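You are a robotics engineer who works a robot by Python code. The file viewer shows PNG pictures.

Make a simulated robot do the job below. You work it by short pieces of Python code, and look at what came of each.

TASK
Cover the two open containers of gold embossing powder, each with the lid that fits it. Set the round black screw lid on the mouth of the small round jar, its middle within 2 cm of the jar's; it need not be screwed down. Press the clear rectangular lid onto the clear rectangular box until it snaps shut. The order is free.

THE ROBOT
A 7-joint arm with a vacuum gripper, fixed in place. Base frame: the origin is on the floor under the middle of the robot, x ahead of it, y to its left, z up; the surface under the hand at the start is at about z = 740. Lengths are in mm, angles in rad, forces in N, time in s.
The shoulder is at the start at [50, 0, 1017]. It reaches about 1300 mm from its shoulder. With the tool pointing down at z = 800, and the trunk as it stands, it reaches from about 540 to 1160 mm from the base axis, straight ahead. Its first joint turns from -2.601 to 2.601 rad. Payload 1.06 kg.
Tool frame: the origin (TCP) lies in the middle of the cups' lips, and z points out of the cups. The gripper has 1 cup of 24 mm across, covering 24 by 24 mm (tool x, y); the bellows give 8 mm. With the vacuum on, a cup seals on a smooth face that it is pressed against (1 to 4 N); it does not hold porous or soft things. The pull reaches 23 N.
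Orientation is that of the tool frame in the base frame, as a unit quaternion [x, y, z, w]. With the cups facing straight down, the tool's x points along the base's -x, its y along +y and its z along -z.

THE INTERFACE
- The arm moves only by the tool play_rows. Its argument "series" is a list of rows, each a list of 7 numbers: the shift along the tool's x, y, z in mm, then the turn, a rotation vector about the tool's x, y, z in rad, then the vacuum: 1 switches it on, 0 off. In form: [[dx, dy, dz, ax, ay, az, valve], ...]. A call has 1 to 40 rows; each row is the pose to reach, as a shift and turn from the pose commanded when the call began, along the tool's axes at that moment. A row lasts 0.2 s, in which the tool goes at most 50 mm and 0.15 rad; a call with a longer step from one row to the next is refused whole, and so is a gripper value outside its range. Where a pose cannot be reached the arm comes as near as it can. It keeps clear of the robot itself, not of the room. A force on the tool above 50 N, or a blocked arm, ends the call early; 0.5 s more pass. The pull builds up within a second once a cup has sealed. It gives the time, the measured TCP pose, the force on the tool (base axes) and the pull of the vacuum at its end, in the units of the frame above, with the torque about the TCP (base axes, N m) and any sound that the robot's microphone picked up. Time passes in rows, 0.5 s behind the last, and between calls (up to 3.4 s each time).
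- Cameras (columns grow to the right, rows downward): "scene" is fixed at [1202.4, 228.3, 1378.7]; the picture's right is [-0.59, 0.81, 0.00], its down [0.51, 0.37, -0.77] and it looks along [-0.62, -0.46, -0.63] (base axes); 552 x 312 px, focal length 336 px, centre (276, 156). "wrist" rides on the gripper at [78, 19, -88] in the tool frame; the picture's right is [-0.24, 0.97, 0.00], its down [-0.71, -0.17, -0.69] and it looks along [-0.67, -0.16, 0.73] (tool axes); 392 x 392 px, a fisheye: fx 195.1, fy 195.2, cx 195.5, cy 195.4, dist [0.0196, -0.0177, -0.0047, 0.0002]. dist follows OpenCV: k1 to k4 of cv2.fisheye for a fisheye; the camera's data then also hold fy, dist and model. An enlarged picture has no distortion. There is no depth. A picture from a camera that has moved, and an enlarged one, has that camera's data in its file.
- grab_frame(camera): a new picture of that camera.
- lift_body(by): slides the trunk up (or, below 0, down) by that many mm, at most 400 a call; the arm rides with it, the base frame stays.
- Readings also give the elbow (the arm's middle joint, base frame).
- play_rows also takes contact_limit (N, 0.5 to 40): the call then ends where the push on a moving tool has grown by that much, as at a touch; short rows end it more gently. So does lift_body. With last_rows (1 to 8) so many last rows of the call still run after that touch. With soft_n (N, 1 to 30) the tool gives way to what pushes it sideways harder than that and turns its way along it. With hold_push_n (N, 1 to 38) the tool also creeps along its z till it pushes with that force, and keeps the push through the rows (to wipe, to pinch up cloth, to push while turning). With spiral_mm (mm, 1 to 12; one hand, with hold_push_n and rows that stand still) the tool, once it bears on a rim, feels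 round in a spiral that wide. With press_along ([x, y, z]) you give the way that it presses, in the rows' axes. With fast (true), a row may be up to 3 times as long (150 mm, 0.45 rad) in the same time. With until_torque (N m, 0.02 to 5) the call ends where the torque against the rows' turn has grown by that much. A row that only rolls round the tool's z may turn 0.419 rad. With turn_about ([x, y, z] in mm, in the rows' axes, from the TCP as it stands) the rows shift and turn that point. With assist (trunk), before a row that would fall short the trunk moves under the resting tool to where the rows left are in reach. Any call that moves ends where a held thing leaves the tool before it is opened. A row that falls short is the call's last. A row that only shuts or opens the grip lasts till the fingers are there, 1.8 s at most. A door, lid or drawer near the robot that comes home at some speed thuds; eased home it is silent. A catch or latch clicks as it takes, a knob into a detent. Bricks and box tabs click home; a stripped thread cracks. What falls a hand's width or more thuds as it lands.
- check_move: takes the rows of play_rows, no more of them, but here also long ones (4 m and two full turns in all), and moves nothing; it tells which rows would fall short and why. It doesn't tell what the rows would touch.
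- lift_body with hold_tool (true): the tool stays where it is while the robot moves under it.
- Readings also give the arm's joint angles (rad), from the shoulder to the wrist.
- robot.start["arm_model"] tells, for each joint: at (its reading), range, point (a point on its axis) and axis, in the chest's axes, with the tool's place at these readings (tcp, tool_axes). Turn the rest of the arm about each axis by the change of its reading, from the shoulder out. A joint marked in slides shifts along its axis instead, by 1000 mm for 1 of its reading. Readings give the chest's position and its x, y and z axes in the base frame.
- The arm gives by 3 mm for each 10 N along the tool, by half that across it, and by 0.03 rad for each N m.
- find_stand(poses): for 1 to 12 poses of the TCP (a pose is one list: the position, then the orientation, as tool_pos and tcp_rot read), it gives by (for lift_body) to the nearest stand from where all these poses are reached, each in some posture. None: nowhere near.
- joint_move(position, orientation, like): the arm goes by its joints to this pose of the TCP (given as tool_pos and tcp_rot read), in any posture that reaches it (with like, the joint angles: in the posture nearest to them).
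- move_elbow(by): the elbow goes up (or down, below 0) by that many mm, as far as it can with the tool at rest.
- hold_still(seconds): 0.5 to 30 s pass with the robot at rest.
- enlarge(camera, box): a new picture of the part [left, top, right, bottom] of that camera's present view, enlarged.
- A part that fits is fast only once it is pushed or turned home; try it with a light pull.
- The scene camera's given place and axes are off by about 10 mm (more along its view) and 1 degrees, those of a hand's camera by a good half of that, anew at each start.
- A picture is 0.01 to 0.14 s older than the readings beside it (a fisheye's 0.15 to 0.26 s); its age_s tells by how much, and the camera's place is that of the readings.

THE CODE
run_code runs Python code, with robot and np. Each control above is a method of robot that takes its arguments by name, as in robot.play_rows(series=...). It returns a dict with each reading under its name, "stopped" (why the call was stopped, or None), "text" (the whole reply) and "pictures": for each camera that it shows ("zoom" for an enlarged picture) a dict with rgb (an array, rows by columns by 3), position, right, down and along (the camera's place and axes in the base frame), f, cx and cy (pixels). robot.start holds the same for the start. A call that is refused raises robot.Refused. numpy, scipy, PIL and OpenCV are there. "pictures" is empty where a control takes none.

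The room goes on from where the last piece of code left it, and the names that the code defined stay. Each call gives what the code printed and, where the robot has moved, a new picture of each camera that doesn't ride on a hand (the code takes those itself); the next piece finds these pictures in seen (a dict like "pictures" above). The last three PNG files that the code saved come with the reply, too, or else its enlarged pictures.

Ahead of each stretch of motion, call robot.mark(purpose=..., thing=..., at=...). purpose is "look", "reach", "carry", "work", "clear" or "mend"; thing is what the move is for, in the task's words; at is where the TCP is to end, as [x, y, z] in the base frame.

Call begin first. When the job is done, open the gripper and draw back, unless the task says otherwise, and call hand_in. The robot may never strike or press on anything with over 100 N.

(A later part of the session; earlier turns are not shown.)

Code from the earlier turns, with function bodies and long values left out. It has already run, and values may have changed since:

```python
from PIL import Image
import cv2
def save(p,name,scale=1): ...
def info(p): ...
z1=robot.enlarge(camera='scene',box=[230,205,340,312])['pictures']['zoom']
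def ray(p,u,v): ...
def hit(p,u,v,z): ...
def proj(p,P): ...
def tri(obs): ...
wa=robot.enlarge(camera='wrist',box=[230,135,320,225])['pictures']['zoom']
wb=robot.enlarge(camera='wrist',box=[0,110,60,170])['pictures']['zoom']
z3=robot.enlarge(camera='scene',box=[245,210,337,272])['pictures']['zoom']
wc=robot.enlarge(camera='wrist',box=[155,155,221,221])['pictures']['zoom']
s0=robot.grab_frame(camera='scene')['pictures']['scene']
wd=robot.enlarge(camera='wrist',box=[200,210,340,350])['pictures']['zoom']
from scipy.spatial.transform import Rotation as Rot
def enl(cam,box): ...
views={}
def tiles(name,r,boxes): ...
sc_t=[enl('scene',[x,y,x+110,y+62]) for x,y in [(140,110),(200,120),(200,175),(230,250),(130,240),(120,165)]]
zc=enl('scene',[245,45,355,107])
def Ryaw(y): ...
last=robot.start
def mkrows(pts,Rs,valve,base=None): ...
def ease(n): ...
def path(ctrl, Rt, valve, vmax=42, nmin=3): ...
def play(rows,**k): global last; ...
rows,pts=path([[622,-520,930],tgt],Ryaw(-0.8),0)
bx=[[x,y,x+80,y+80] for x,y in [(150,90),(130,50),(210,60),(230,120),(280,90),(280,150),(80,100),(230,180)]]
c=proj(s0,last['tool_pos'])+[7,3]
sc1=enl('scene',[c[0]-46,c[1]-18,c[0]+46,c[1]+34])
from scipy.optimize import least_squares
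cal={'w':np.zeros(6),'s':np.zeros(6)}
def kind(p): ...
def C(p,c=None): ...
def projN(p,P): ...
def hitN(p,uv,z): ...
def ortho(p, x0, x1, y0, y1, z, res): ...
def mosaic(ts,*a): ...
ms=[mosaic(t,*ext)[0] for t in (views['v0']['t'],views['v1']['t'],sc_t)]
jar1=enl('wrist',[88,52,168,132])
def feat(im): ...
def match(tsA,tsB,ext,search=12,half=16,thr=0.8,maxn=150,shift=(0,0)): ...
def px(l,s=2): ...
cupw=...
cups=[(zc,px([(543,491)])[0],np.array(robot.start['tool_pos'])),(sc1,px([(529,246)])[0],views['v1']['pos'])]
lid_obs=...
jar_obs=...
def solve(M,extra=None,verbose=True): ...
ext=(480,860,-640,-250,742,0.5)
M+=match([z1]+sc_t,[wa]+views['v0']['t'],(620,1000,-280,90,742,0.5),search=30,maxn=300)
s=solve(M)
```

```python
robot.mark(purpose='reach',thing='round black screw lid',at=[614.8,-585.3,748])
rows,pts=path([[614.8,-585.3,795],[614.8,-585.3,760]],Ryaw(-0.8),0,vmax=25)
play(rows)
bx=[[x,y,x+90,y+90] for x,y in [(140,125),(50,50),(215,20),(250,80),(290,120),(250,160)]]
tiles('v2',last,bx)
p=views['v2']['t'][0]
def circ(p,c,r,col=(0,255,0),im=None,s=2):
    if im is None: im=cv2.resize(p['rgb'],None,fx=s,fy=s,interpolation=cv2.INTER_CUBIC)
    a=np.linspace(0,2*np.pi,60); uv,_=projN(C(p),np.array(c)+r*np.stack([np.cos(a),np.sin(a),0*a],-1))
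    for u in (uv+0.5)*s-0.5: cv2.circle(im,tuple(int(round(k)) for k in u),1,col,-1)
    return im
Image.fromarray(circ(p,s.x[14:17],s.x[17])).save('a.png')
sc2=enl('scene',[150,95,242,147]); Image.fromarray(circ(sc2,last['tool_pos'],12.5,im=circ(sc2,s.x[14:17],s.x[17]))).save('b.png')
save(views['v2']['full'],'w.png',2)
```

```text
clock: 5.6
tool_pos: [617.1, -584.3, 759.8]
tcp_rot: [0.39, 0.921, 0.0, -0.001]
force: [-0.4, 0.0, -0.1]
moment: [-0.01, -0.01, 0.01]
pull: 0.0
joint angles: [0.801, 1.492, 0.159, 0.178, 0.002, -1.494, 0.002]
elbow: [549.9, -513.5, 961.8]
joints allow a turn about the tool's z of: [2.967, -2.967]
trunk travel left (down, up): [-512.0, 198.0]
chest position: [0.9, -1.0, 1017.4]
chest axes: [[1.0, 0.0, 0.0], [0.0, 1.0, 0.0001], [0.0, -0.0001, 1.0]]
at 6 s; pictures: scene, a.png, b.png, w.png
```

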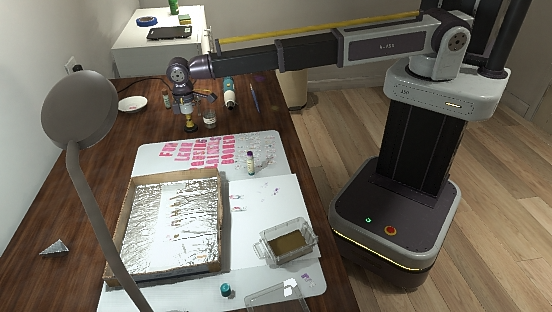

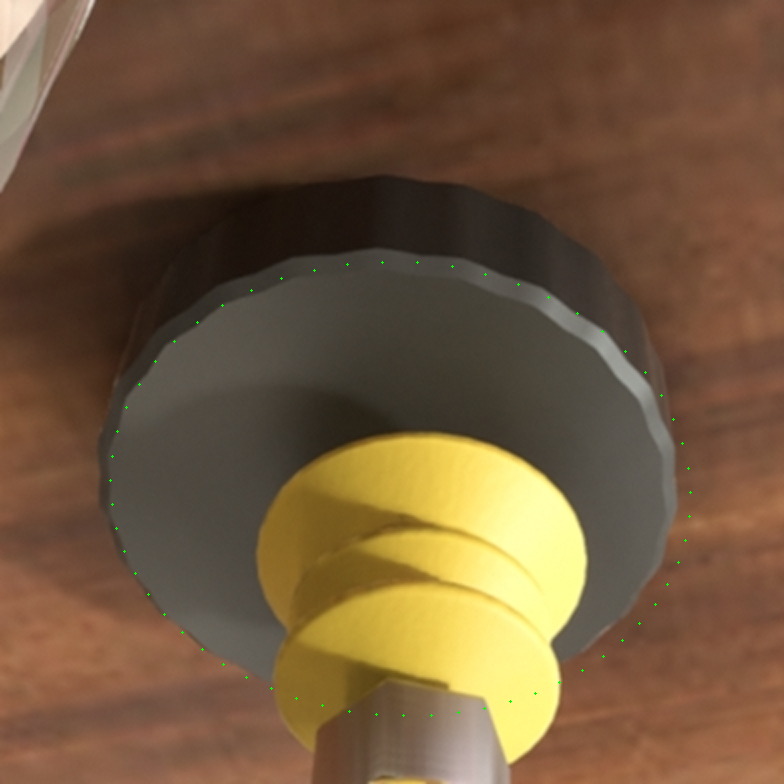

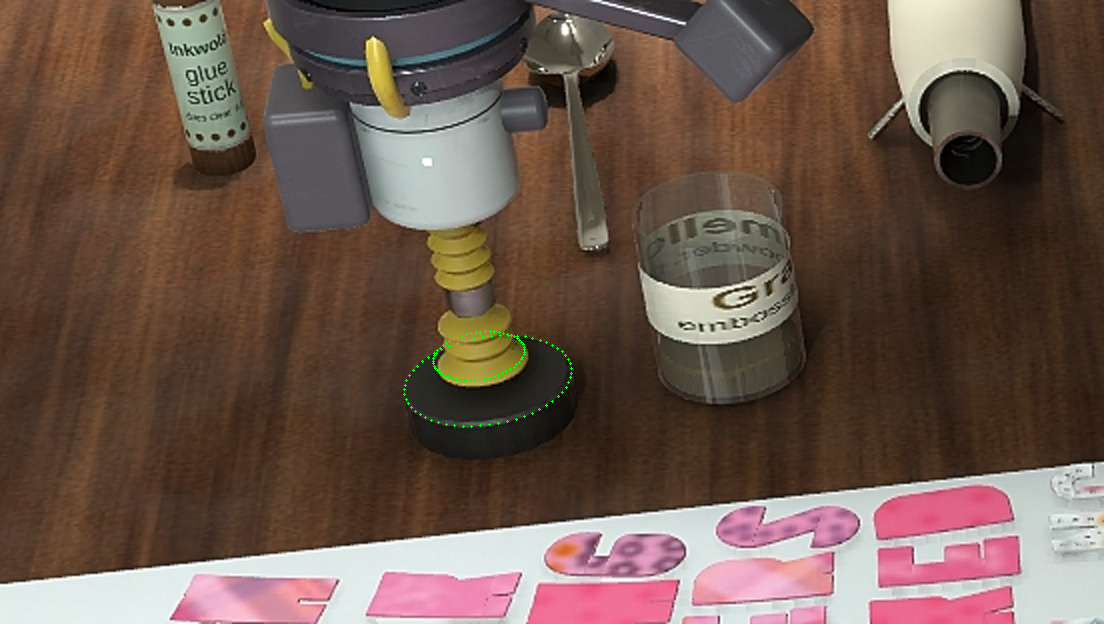

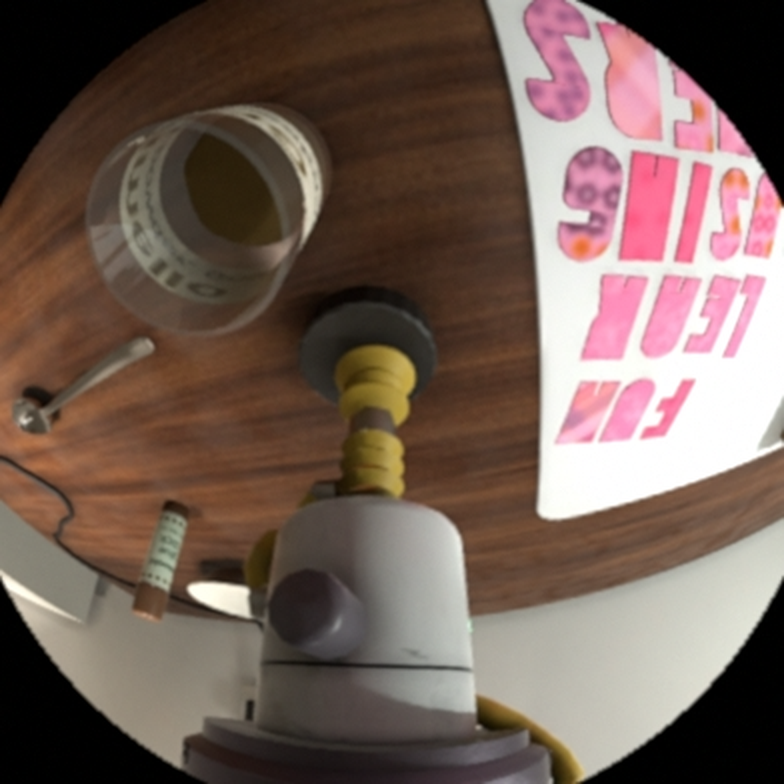

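```python
def fitc(p,uv,z=None,r=None):
    def f(x):
        P=hitN(C(p),uv,x[2] if z is None else z); return np.linalg.norm(P[:,:2]-x[:2],axis=1)-(x[2] if r is None else r)
    P=hitN(C(p),uv,z or 770).mean(0)
    o=least_squares(f,[P[0],P[1],770 if z is None else 20]); return o.x,np.abs(o.fun).max()
uv=px([(98,470),(115,380),(165,328),(215,288),(300,260),(380,248),(465,258),(550,292),(615,342),(660,405),(677,490),(660,560),(625,618),(570,658),(250,675),(185,634),(135,578),(107,525)])
lc=fitc(p,uv,z=750)[0]; print(lc,fitc(p,uv,r=23.1))
jar2=enl('wrist',[35,48,165,178]); save(jar2,'a.png',2)
p0=np.array(last['tool_pos'])
pts=[[p0[0]+(lc[0]-p0[0])*min(1,(i+1)/3),p0[1]+(lc[1]-p0[1])*min(1,(i+1)/3),z] for i,z in enumerate(np.arange(757.5,741,-2.0))]
play(mkrows(pts,[Rot.from_quat(last['tcp_rot'])]*len(pts),1),contact_limit=3)
```

```text
[ 613.4  -585.03   22.95] (array([ 613.62, -585.49,  749.37]), np.float64(0.35861347155375967))
clock: 7.5
tool_pos: [613.3, -585.7, 751.9]
tcp_rot: [0.39, 0.921, 0.0, -0.001]
force: [0.3, -0.1, 0.4]
moment: [0.03, -0.01, -0.03]
pull: 23.1
joint angles: [0.806, 1.482, 0.157, 0.178, 0.002, -1.484, -0.005]
elbow: [544.0, -511.8, 956.4]
joints allow a turn about the tool's z of: [2.967, -2.967]
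trunk travel left (down, up): [-512.0, 198.0]
chest position: [0.9, -0.9, 1017.4]
chest axes: [[1.0, 0.0, 0.0], [0.0, 1.0, 0.0], [0.0, 0.0, 1.0]]
stopped in row 7: the force on the tool changed by as much as was asked; the commanded pose now lies on the row's line, as far along as the tool got
at 8 s; pictures: scene, a.png
```

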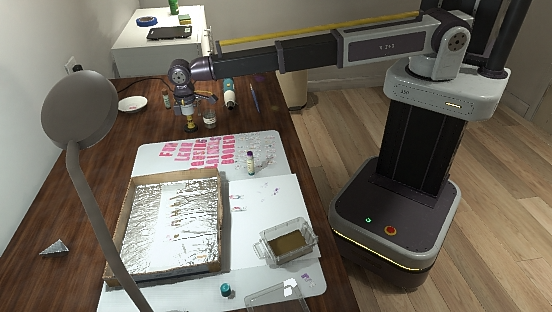

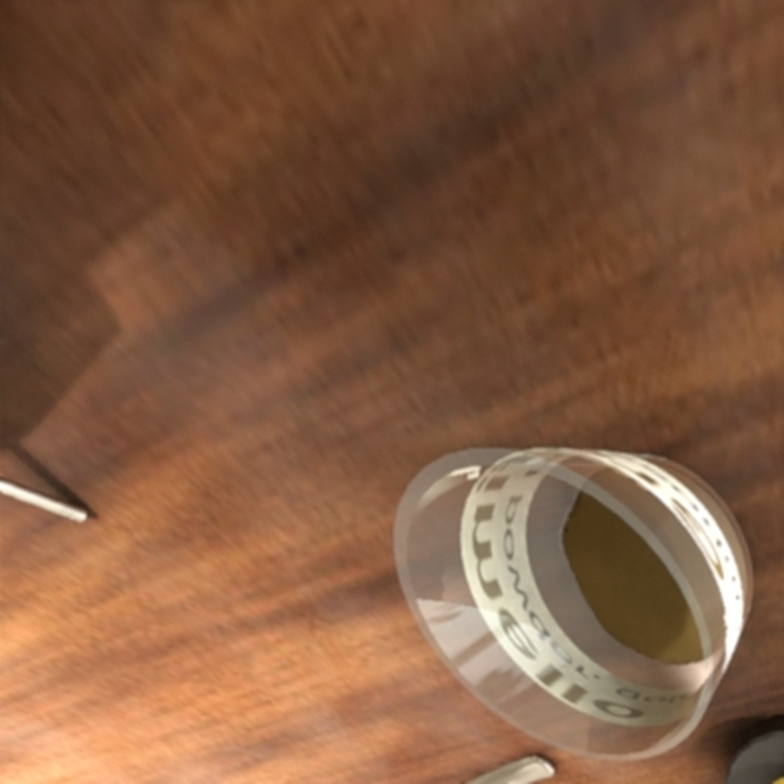

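```python
uv=px([(393,535),(410,480),(450,455),(490,448),(560,465),(640,520),(695,590),(715,660),(705,710),(670,748),(625,759),(560,742),(490,700),(440,650),(405,590)])
print(fitc(jar2,uv,z=790),fitc(jar2,uv,r=21.15))
robot.mark(purpose='carry',thing='round black screw lid',at=[557.5,-548.3,793])
rows,pts=path([[613.3,-585.7,820],[613.3,-585.7,835],[560,-550,832],[557.5,-548.3,812]],Ryaw(-0.8),1,vmax=22)
print([(round(np.hypot(q[0]-557.5,q[1]+548.3)),round(q[2])) for q in pts])
assert all(np.hypot(q[0]-557.5,q[1]+548.3)>54 or q[2]>811 for q in pts)
play(rows)
a=enl('wrist',[135,120,235,220]); save(a,'a.png',2)
sc3=enl('scene',[160,85,252,137]); save(sc3,'b.png',2)
```

```text
(array([ 557.47, -547.44,   20.62]), np.float64(0.6808253844279086)) (array([ 556.92, -548.33,  788.48]), np.float64(0.706446103101662))
[(67, 755), (67, 765), (67, 779), (65, 797), (57, 816), (40, 826), (22, 826), (8, 821), (1, 815), (0, 812)]
clock: 10.0
tool_pos: [557.0, -549.9, 812.1]
tcp_rot: [0.39, 0.921, 0.0, -0.001]
force: [0.4, 0.8, -0.7]
moment: [0.0, 0.02, 0.0]
pull: 22.9
joint angles: [0.826, 1.555, 0.124, 0.143, 0.002, -1.557, -0.024]
elbow: [487.4, -476.5, 1005.9]
joints allow a turn about the tool's z of: [2.967, -2.967]
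trunk travel left (down, up): [-512.0, 198.0]
chest position: [0.9, -0.9, 1017.4]
chest axes: [[1.0, 0.0, 0.0], [0.0, 1.0, 0.0], [0.0, 0.0, 1.0]]
at 10 s; pictures: scene, a.png, b.png
```

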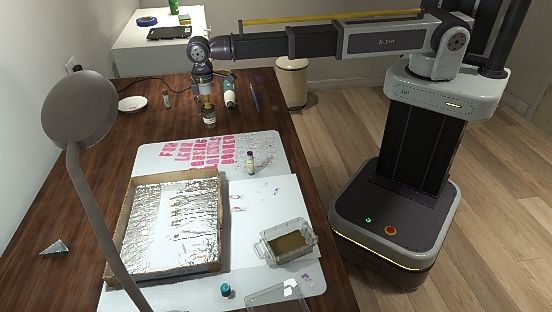

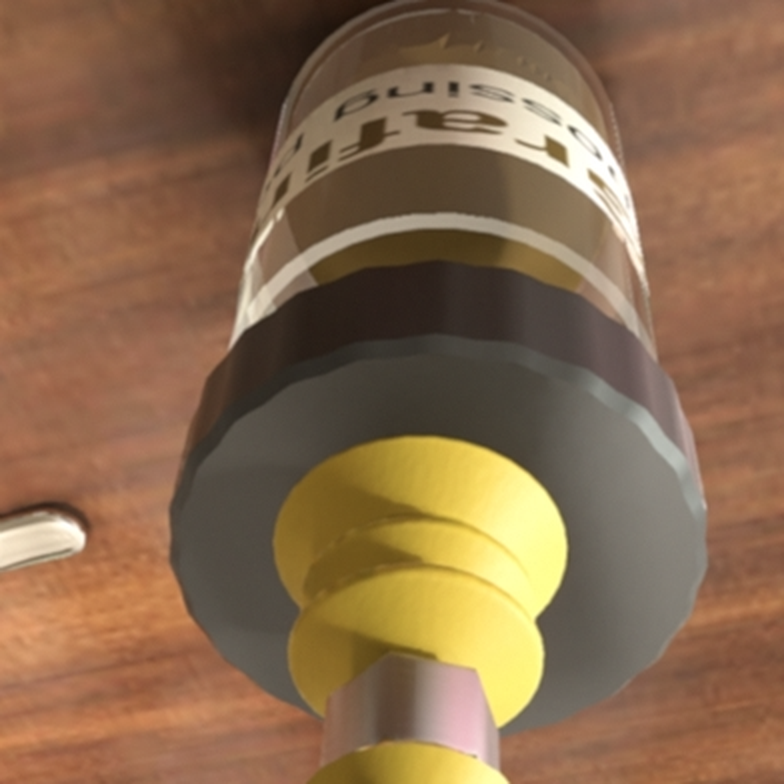

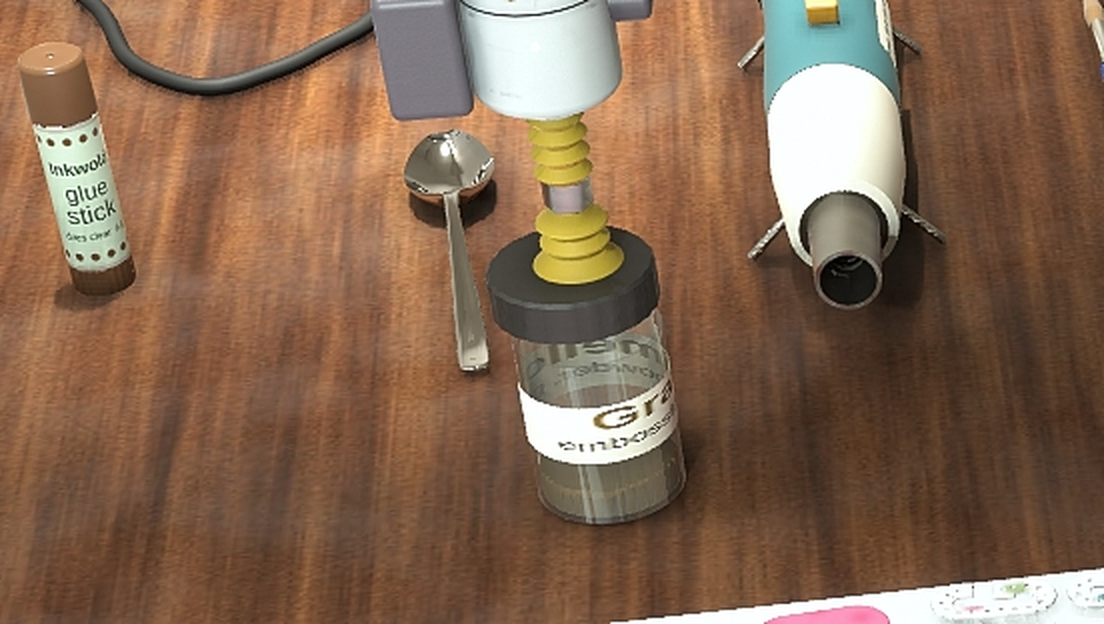

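```python
uvl=px([(170,540),(182,470),(225,408),(290,362),(365,338),(440,334),(520,343),(590,372),(655,420),(697,490),(708,555),(690,620),(660,660),(590,705),(290,708),(220,650),(183,595)])
L=fitc(a,uvl,z=811.3); print('lid',L,fitc(a,uvl,r=23.0))
uvj=px([(243,313),(270,277),(330,236),(385,217),(440,212),(500,219),(560,243),(610,281),(640,320)])
print('jar',fitc(a,uvj,z=790),fitc(a,uvj,r=21.0))
uvb=px([(290,85),(330,36),(385,5),(520,6),(570,42),(607,90)])
print('jar base',fitc(a,uvb,z=741))
ul=px([(486,272),(655,255),(570,305),(530,233),(620,228)])
print('scene lid',fitc(sc3,ul,z=811.3))
print('scene jar', fitc(sc1,jar_obs[1][1],z=790))
im=circ(a,[*L[0][:2],811.3],L[0][2]); im=circ(a,[558,-548,790],21,(255,0,0),im);im=circ(a,[558,-548,740],21,(255,0,0),im); im=circ(a,[*L[0][:2],801],L[0][2],(0,255,255),im); Image.fromarray(im).save('a.png')
im=circ(sc3,[*L[0][:2],811.3],L[0][2]); im=circ(sc3,[558,-548,790],21,(255,0,0),im);im=circ(sc3,[558,-548,740],21,(255,0,0),im); Image.fromarray(im).save('b.png')
```

```text
lid (array([ 559.15, -548.71,   22.89]), np.float64(0.30401619846895755)) (array([ 559.34, -549.05,  810.86]), np.float64(0.3025850368318572))
jar (array([ 558.7 , -548.26,   20.93]), np.float64(0.04661294108635161)) (array([ 558.84, -548.51,  789.6 ]), np.float64(0.046718793744350506))
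jar base (array([ 558.64, -547.66,   21.12]), np.float64(0.23109153687575912))
scene lid (array([ 559.17, -549.43,   22.72]), np.float64(0.4350450499045664))
scene jar (array([ 557.85, -547.28,   21.9 ]), np.float64(8.171241461241152e-14))
at 10 s; pictures: a.png, b.png
```

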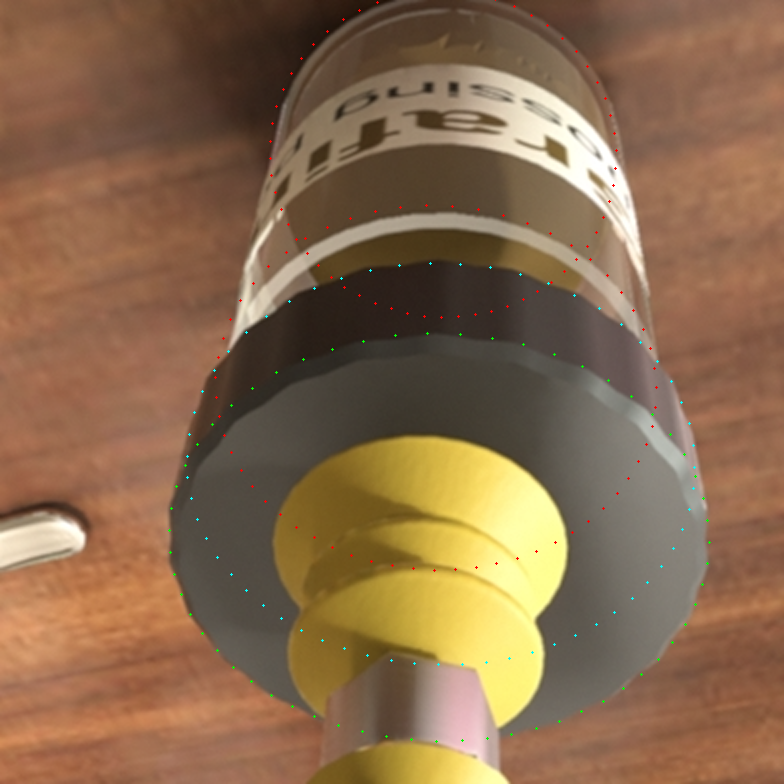

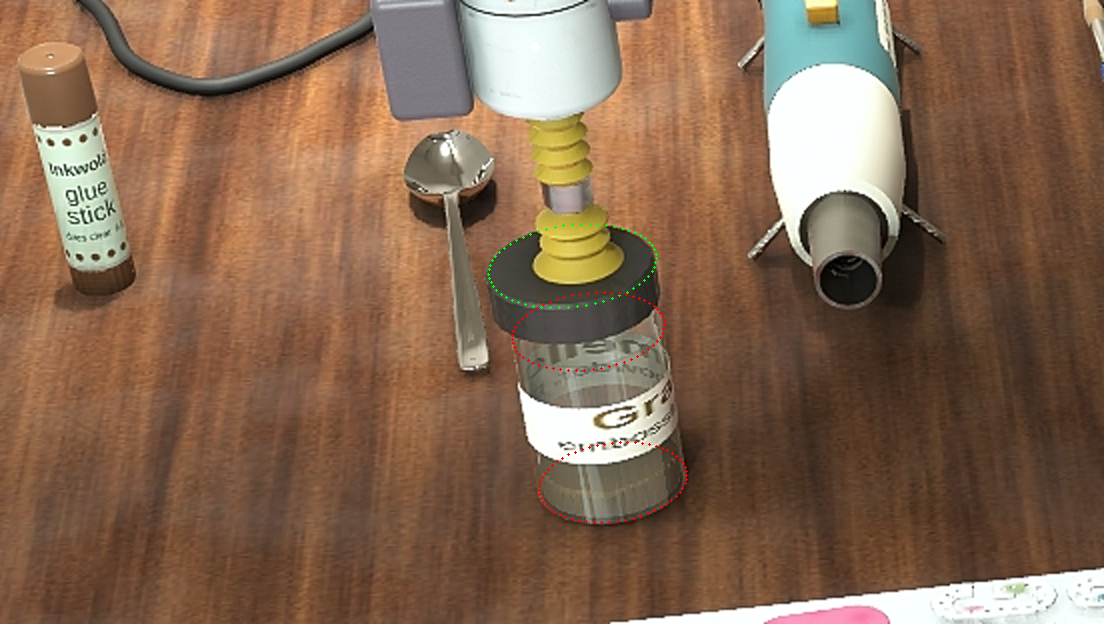

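```python
p0=np.array(last['tool_pos'])
zs=[809,806,803.5]+list(np.arange(802,785,-1.5))
pts=[[p0[0]-0.5*min(1,(i+1)/2),p0[1]+0.7*min(1,(i+1)/2),z] for i,z in enumerate(zs)]
play(mkrows(pts,[Rot.from_quat(last['tcp_rot'])]*len(pts),1),contact_limit=3)
a=enl('wrist',[135,120,235,220]); save(a,'a.png',2)
sc3=enl('scene',[160,85,252,137]); save(sc3,'b.png',2)
```

```text
clock: 11.6
tool_pos: [556.6, -549.3, 803.3]
tcp_rot: [0.39, 0.921, 0.0, -0.001]
force: [0.2, -0.4, 0.1]
moment: [0.02, -0.02, -0.02]
pull: 22.6
joint angles: [0.827, 1.543, 0.124, 0.143, 0.002, -1.545, -0.024]
elbow: [487.3, -477.4, 1000.3]
joints allow a turn about the tool's z of: [2.967, -2.967]
trunk travel left (down, up): [-512.0, 198.0]
chest position: [0.9, -0.9, 1017.4]
chest axes: [[1.0, 0.0, 0.0], [0.0, 1.0, 0.0], [0.0, 0.0, 1.0]]
stopped in row 6: the force on the tool changed by as much as was asked; the commanded pose now lies on the row's line, as far along as the tool got
at 12 s; pictures: scene, a.png, b.png
```

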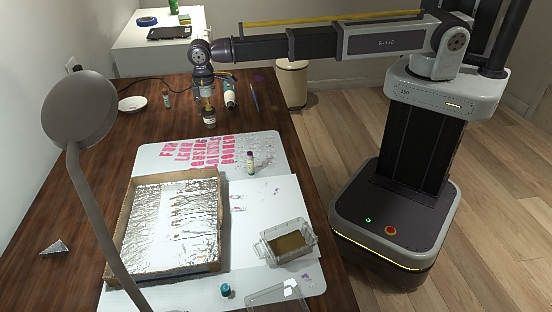

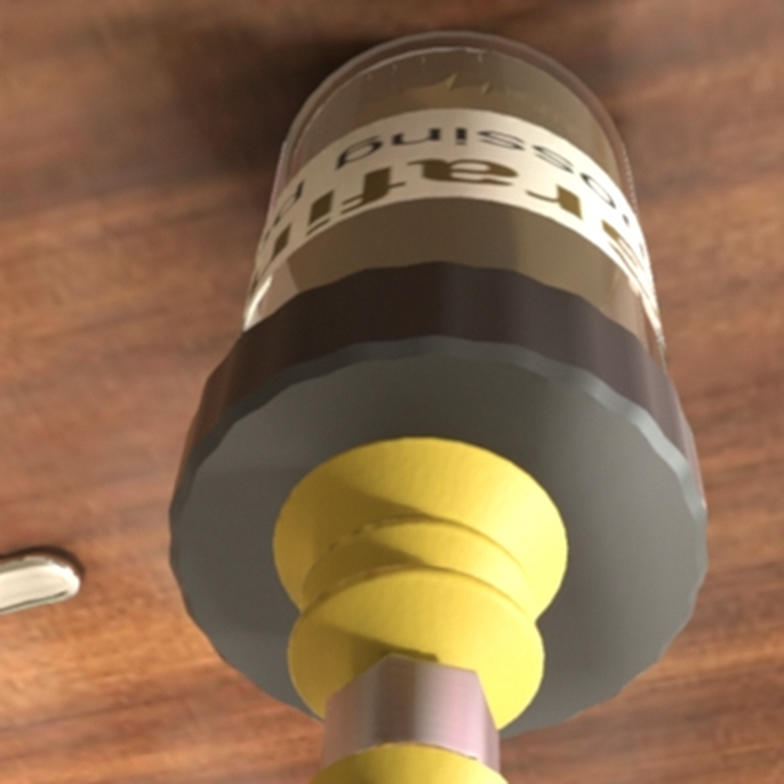

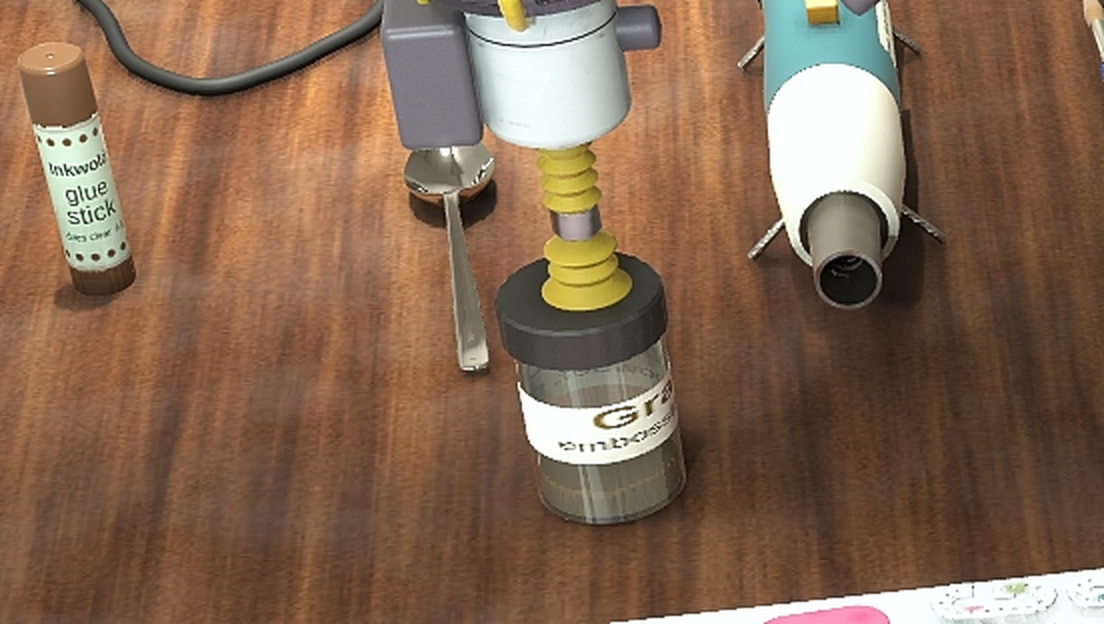

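```python
print('lid',fitc(a,uvl+[0,0.5],z=802.2),fitc(a,uvl+[0,0.5],r=23.0))
uvb=px([(285,140),(315,88),(370,48),(440,31),(510,38),(575,78),(622,140)])
print('jar base',fitc(a,uvb,z=741))
im=circ(sc3,[558.7,-548.2,802.2],23); im=circ(sc3,[558.7,-548.2,790],21,(255,0,0),im);im=circ(sc3,[558.7,-548.2,740],21,(255,0,0),im); Image.fromarray(im).save('b.png')
```

```text
lid (array([ 556.62, -548.48,   22.86]), np.float64(0.31363900251359667)) (array([ 556.86, -548.92,  801.64]), np.float64(0.31802425697835446))
jar base (array([ 556.77, -547.16,   20.72]), np.float64(0.2068035876403016))
at 12 s; pictures: b.png
```

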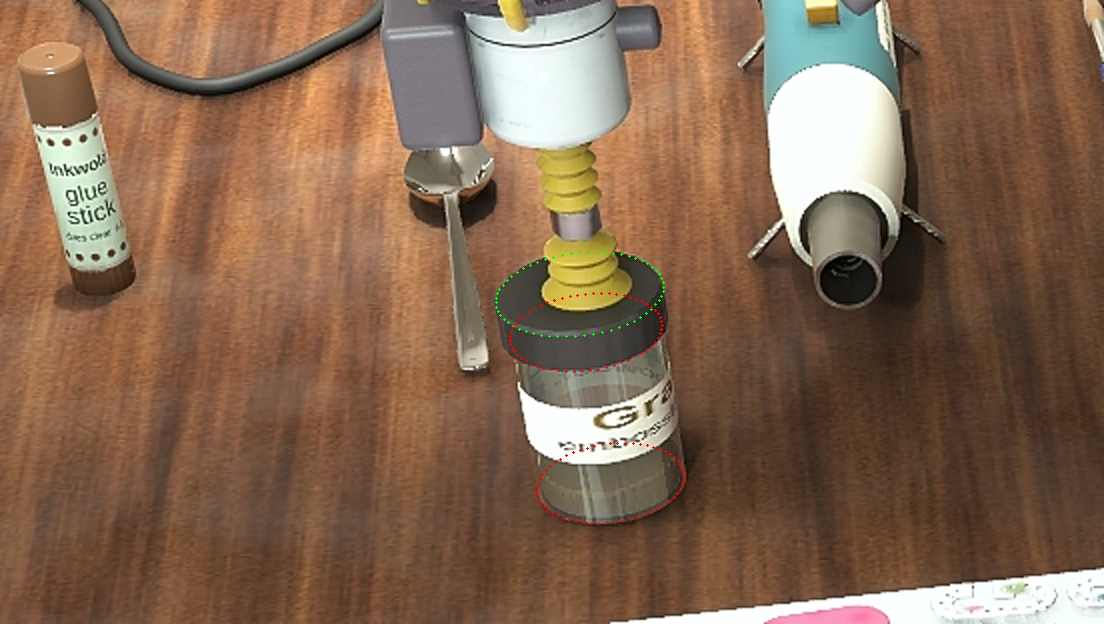

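```python
for n,a_,b in [('c1',(232,222),(82,530)),('c2',(662,60),(243,240)),('c3',(838,322),(503,310)),('c4',(392,500),(300,580))]:
    print(n,tri([(C(z3),a_[0]/2,a_[1]/2),(C(wa),b[0]/2,b[1]/2)]))
for b in [(410,455),(598,515),(412,703),(238,665)]: print('lid',hit(C(wa),b[0]/2,b[1]/2,745))
print('lid scene',hit(C(z1),155,268,745),hit(C(z1),303,211,745))
z4=enl('scene',[232,260,324,312]); save(z4,'a.png',2)
ext=(720,1030,-130,100,745,0.4)
Image.fromarray(np.hstack([ortho(C(wa),*ext)[0],mosaic([z4,z3,z1],*ext)[0]])).save('m.png')
ext=(720,920,-130,60,780,0.25)
Image.fromarray(np.hstack([ortho(C(wa),*ext)[0],mosaic([z3,z1],*ext)[0]])).save('m2.png')
```

```text
c1 (array([ 845.87, -101.05,  780.75]), [0.2, 0.2])
c2 (array([750.11, -51.23, 778.29]), [0.0, 0.0])
c3 (array([789.97,  19.59, 778.87]), [0.4, 0.4])
c4 (array([883.3 , -31.26, 782.49]), [1.7, 1.7])
lid [872.31  13.98 745.  ]
lid [917.23  81.71 745.  ]
lid [1011.51   27.09  745.  ]
lid [970.46 -42.34 745.  ]
lid scene [966.79 -45.22 745.  ] [873.23  11.43 745.  ]
at 12 s; pictures: a.png, m.png, m2.png
```

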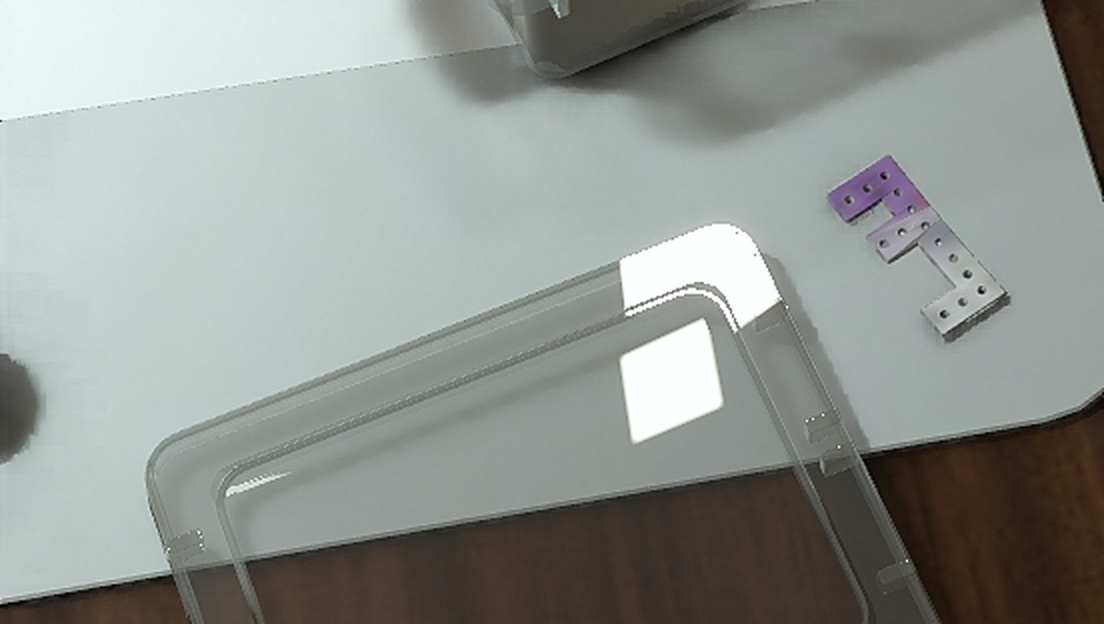

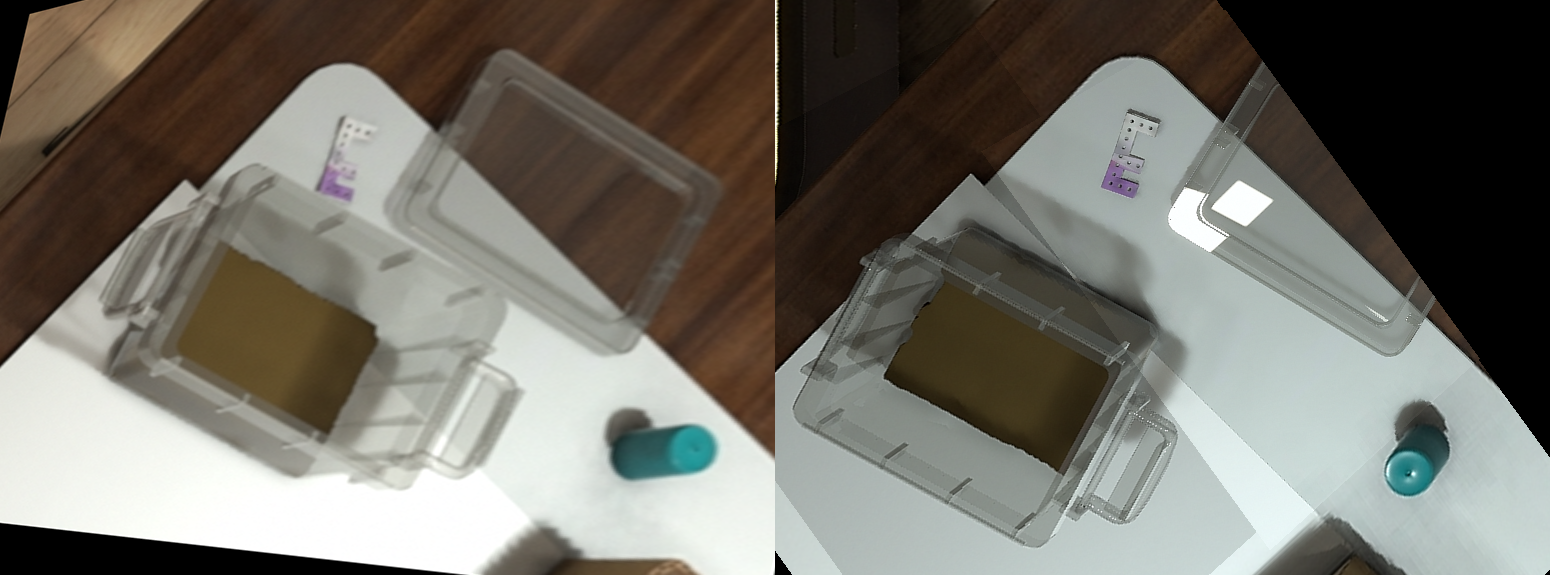

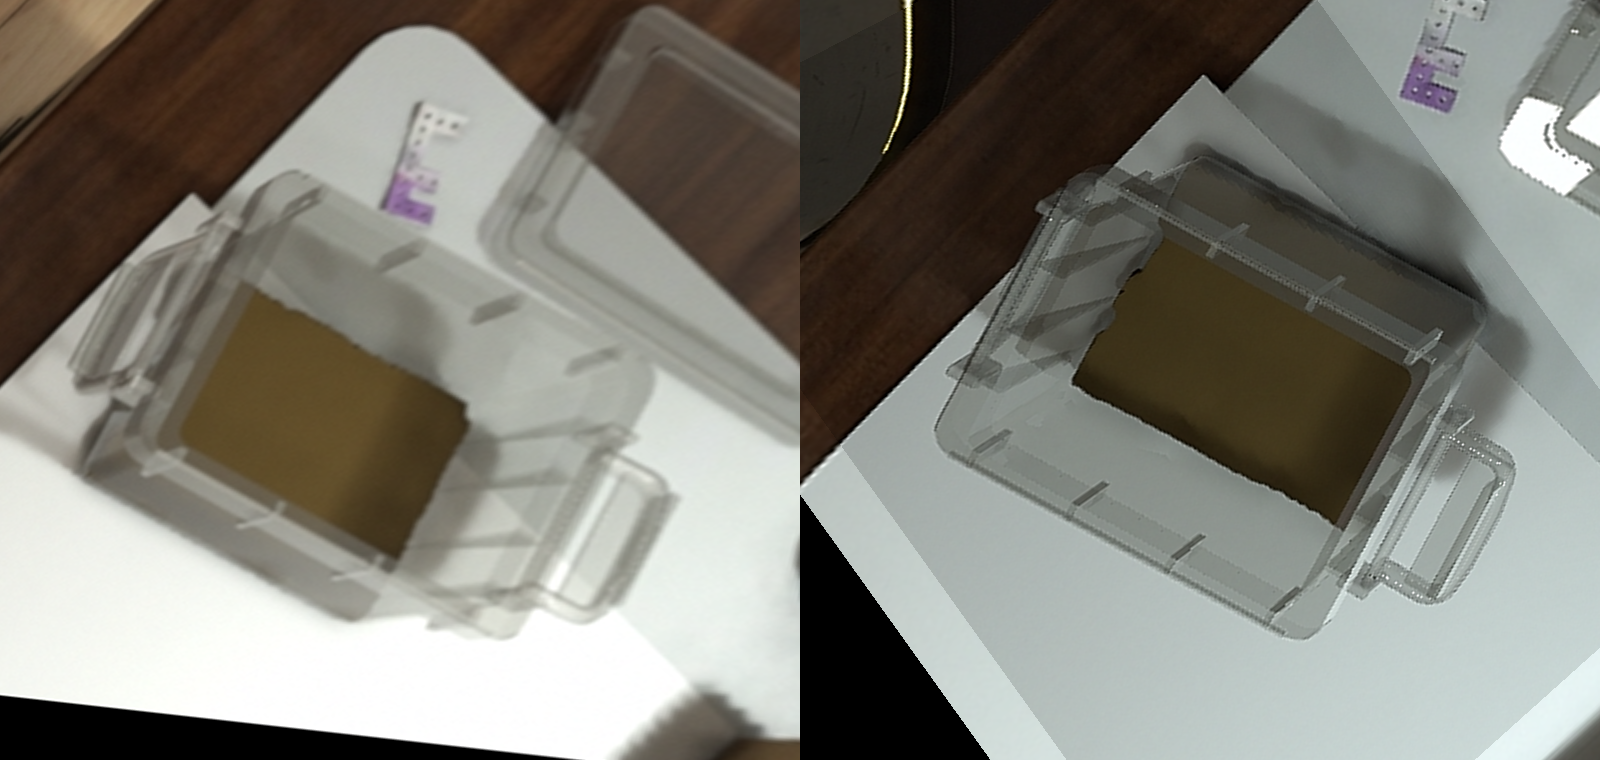

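```python
# lamp neck: scene curve against wrist curve
sp=np.array([(300,622),(250,550),(200,455),(160,370),(146,330),(146,290),(160,215)])/2
spi=np.concatenate([np.linspace(sp[i],sp[i+1],20) for i in range(len(sp)-1)])
for wv in [(165,160),(195,270),(226,400),(215,470),(190,515),(165,532)]:
    best=min((tri([(C(s0),*u),(C(wd),wv[0]/2,wv[1]/2)])+(u*2,) for u in spi),key=lambda t:t[1][0]); print(wv,best)
for z in (1050,1100,1150): print(hit(C(s0),80,107,z))
robot.mark(purpose='clear',thing='round black screw lid',at=[557,-549,850])
play([[0,0,0.5,0,0,0,0]]*2)
```

```text
(165, 160) (array([1102.31, -110.03,  816.  ]), [14.4, 14.4], array([300., 622.]))
(195, 270) (array([1117.32,  -91.9 ,  903.45]), [0.8, 0.8], array([286.84, 603.05]))
(226, 400) (array([1122.59,  -91.35,  995.71]), [0.5, 0.5], array([242.11, 535.  ]))
(215, 470) (array([1117.82, -110.73, 1036.58]), [0.5, 0.5], array([210.53, 475.  ]))
(190, 515) (array([1110.92, -134.55, 1060.72]), [0.3, 0.3], array([185.26, 423.68]))
(165, 532) (array([1105.63, -153.05, 1068.99]), [0.2, 0.2], array([172.63, 396.84]))
[ 974.75 -421.59 1050.  ]
[1010.12 -320.8  1100.  ]
[1045.49 -220.   1150.  ]
clock: 12.6
tool_pos: [555.3, -548.6, 804.3]
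tcp_rot: [0.39, 0.921, 0.0, -0.001]
force: [0.3, 0.6, 0.3]
moment: [-0.01, 0.03, 0.0]
pull: 0.1
joint angles: [0.827, 1.545, 0.124, 0.143, 0.002, -1.546, -0.026]
elbow: [486.9, -474.6, 999.9]
joints allow a turn about the tool's z of: [2.967, -2.967]
trunk travel left (down, up): [-512.0, 198.0]
chest position: [0.9, -1.0, 1017.4]
chest axes: [[1.0, 0.0, 0.0], [0.0, 1.0, 0.0001], [0.0, -0.0001, 1.0]]
at 13 s; pictures: scene
```

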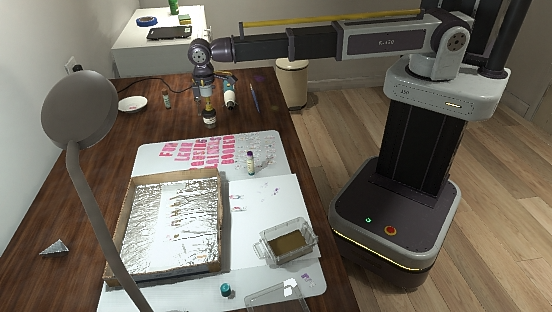

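```python
rows,pts=path([[556,-549,850]],Rot.from_quat(last['tcp_rot']),0,vmax=25); play(rows)
assert last['pull']<1
a=enl('wrist',[135,100,235,200]); save(a,'a.png',2)
robot.mark(purpose='reach',thing='clear rectangular lid',at=[941,19,746])
rows,pts=path([[570,-500,930],[680,-180,950],[890,5,900],[941,19,815]],Ryaw(-0.29),0,vmax=48)
print(len(rows),pts[::3])
print(robot.check_move(series=rows)['text'])
play(rows)
bx=[[x,y,x+90,y+90] for x,y in [(135,90),(30,40),(90,20),(160,20),(20,120),(60,160)]]
tiles('v3',last,bx)
save(views['v3']['full'],'w.png',2)
l3=enl('wrist',[120,70,250,200]); save(l3,'b.png',2)
```

```text
clock: 13.7
tool_pos: [555.9, -548.1, 848.7]
tcp_rot: [0.39, 0.921, 0.0, -0.001]
force: [0.3, 0.2, 0.0]
moment: [0.02, 0.03, 0.0]
pull: 0.1
joint angles: [0.824, 1.604, 0.124, 0.143, 0.002, -1.606, -0.023]
elbow: [489.6, -473.3, 1036.8]
joints allow a turn about the tool's z of: [2.967, -2.967]
trunk travel left (down, up): [-512.0, 198.0]
chest position: [0.9, -1.0, 1017.4]
chest axes: [[1.0, 0.0, 0.0], [0.0, 1.0, 0.0001], [0.0, -0.0001, 1.0]]
25 [[ 556.36 -546.56  851.13]
 [ 567.01 -514.89  877.11]
 [ 598.39 -437.19  903.55]
 [ 651.33 -329.28  917.72]
 [ 721.83 -211.74  916.89]
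 [ 800.98 -105.12  900.69]
 [ 874.88  -26.92  870.95]
 [ 925.64   12.04  834.52]
 [ 941.     19.    815.  ]]
every row is in reach
clock: 19.0
tool_pos: [942.6, 19.5, 814.9]
tcp_rot: [0.145, 0.989, -0.003, 0.0]
force: [0.6, -0.1, 0.0]
moment: [0.03, 0.0, 0.01]
pull: 0.2
joint angles: [-0.021, 1.56, 0.197, 0.215, -0.003, -1.56, 0.311]
elbow: [841.0, 15.7, 1006.9]
joints allow a turn about the tool's z of: [2.618, -3.316]
trunk travel left (down, up): [-512.0, 198.0]
chest position: [1.0, -0.8, 1017.4]
chest axes: [[1.0, 0.0, -0.0001], [0.0, 1.0, -0.0001], [0.0001, 0.0001, 1.0]]
at 19 s; pictures: scene, a.png, w.png, b.png
```

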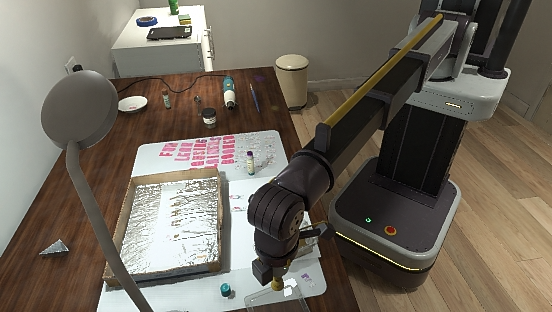

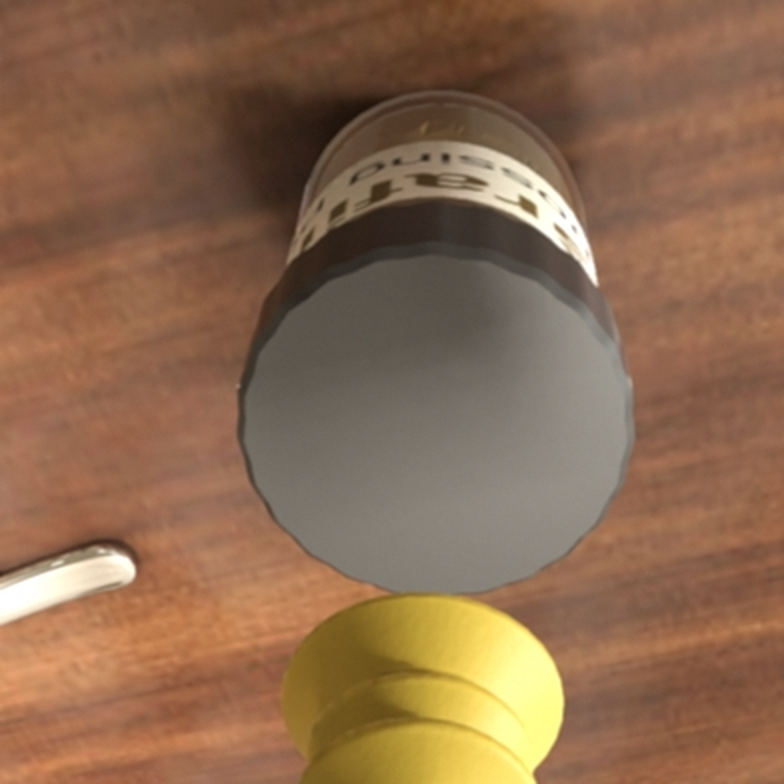

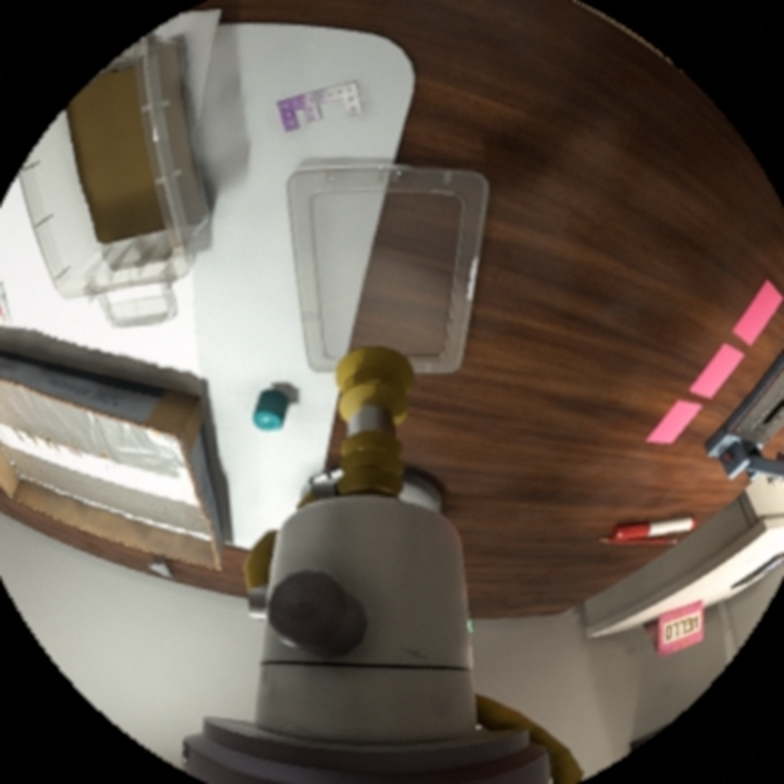

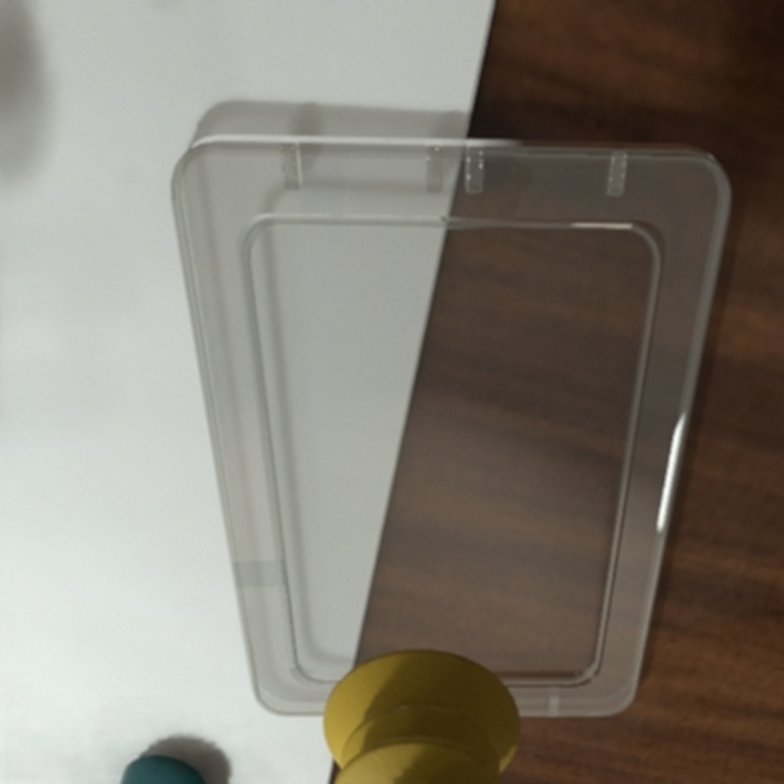

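```python
def orthoR(p,c,ang,z,hw=75,hh=55,res=0.2):
    U,V=np.meshgrid(np.arange(-hw,hw,res),np.arange(hh,-hh,-res)); ca,sa=np.cos(ang),np.sin(ang)
    P=np.stack([c[0]+ca*U-sa*V,c[1]+sa*U+ca*V,np.full(U.shape,z)],-1).reshape(-1,3)
    uv,zz=projN(C(p),P); uv[zz<=1]=-10
    return cv2.remap(p['rgb'],uv[:,0].reshape(U.shape).astype(np.float32),uv[:,1].reshape(U.shape).astype(np.float32),cv2.INTER_CUBIC)
def rectres(P,x):
    ca,sa=np.cos(x[2]),np.sin(x[2]); d=P[:,:2]-x[:2]; u=ca*d[:,0]+sa*d[:,1]; v=-sa*d[:,0]+ca*d[:,1]
    return np.maximum(np.abs(u)-x[3],np.abs(v)-x[4])
def fitr(p,uv,z,x0):
    P=hitN(C(p),uv,z); o=least_squares(lambda x:rectres(P,x),x0); x=o.x.copy(); 
    print('rect',x[:2],'deg',round(np.degrees(x[2]),2),'size',2*x[3:],'err',round(np.abs(o.fun).max(),2)); return x
uvo=px([(173,215),(207,420),(250,680),(290,716),(560,716),(640,675),(685,450),(728,220),(680,148),(560,145),(400,141),(230,138)])
uvi=px([(244,270),(266,450),(292,650),(330,683),(550,683),(602,640),(630,470),(659,280),(600,224),(450,221),(300,219)])
for z in (744,747,750):
    x=fitr(l3,uvo,z,[941,19,-0.53,55,40]); fitr(l3,uvi,z,[941,19,-0.53,45,30])
print('rib',tri([(C(l3),*px([(292,183)])[0]),(C(z4),*px([(757,325)])[0])]),tri([(C(l3),*px([(433,187)])[0]),(C(z4),*px([(807,428)])[0])]),tri([(C(l3),*px([(616,190)])[0]),(C(z4),*px([(881,577)])[0])]))
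Image.fromarray(np.vstack([orthoR(l3,(941,19),-0.53,747),orthoR(z4,(941,19),-0.53,747)])).save('m.png')
save(views['v3']['t'][1],'a.png',2)
sc4=enl('scene',[232,260,324,312]); Image.fromarray(circ(sc4,last['tool_pos'],12.5)).save('b.png')
```

```text
rect [946.18  18.71] deg -31.05 size [108.98  83.96] err 0.52
rect [946.67  18.71] deg -31.04 size [89.36 65.05] err 0.43
rect [944.86  19.52] deg -31.05 size [106.96  82.41] err 0.51
rect [945.33  19.52] deg -31.04 size [87.71 63.85] err 0.42
rect [943.53  20.33] deg -31.05 size [104.95  80.86] err 0.5
rect [944.    20.33] deg -31.04 size [86.06 62.64] err 0.41
rib (array([891.61,  25.26, 748.12]), [0.5, 0.5]) (array([902.14,  42.42, 748.7 ]), [0.2, 0.2]) (array([915.8 ,  65.28, 748.07]), [0.3, 0.3])
at 19 s; pictures: m.png, a.png, b.png
```

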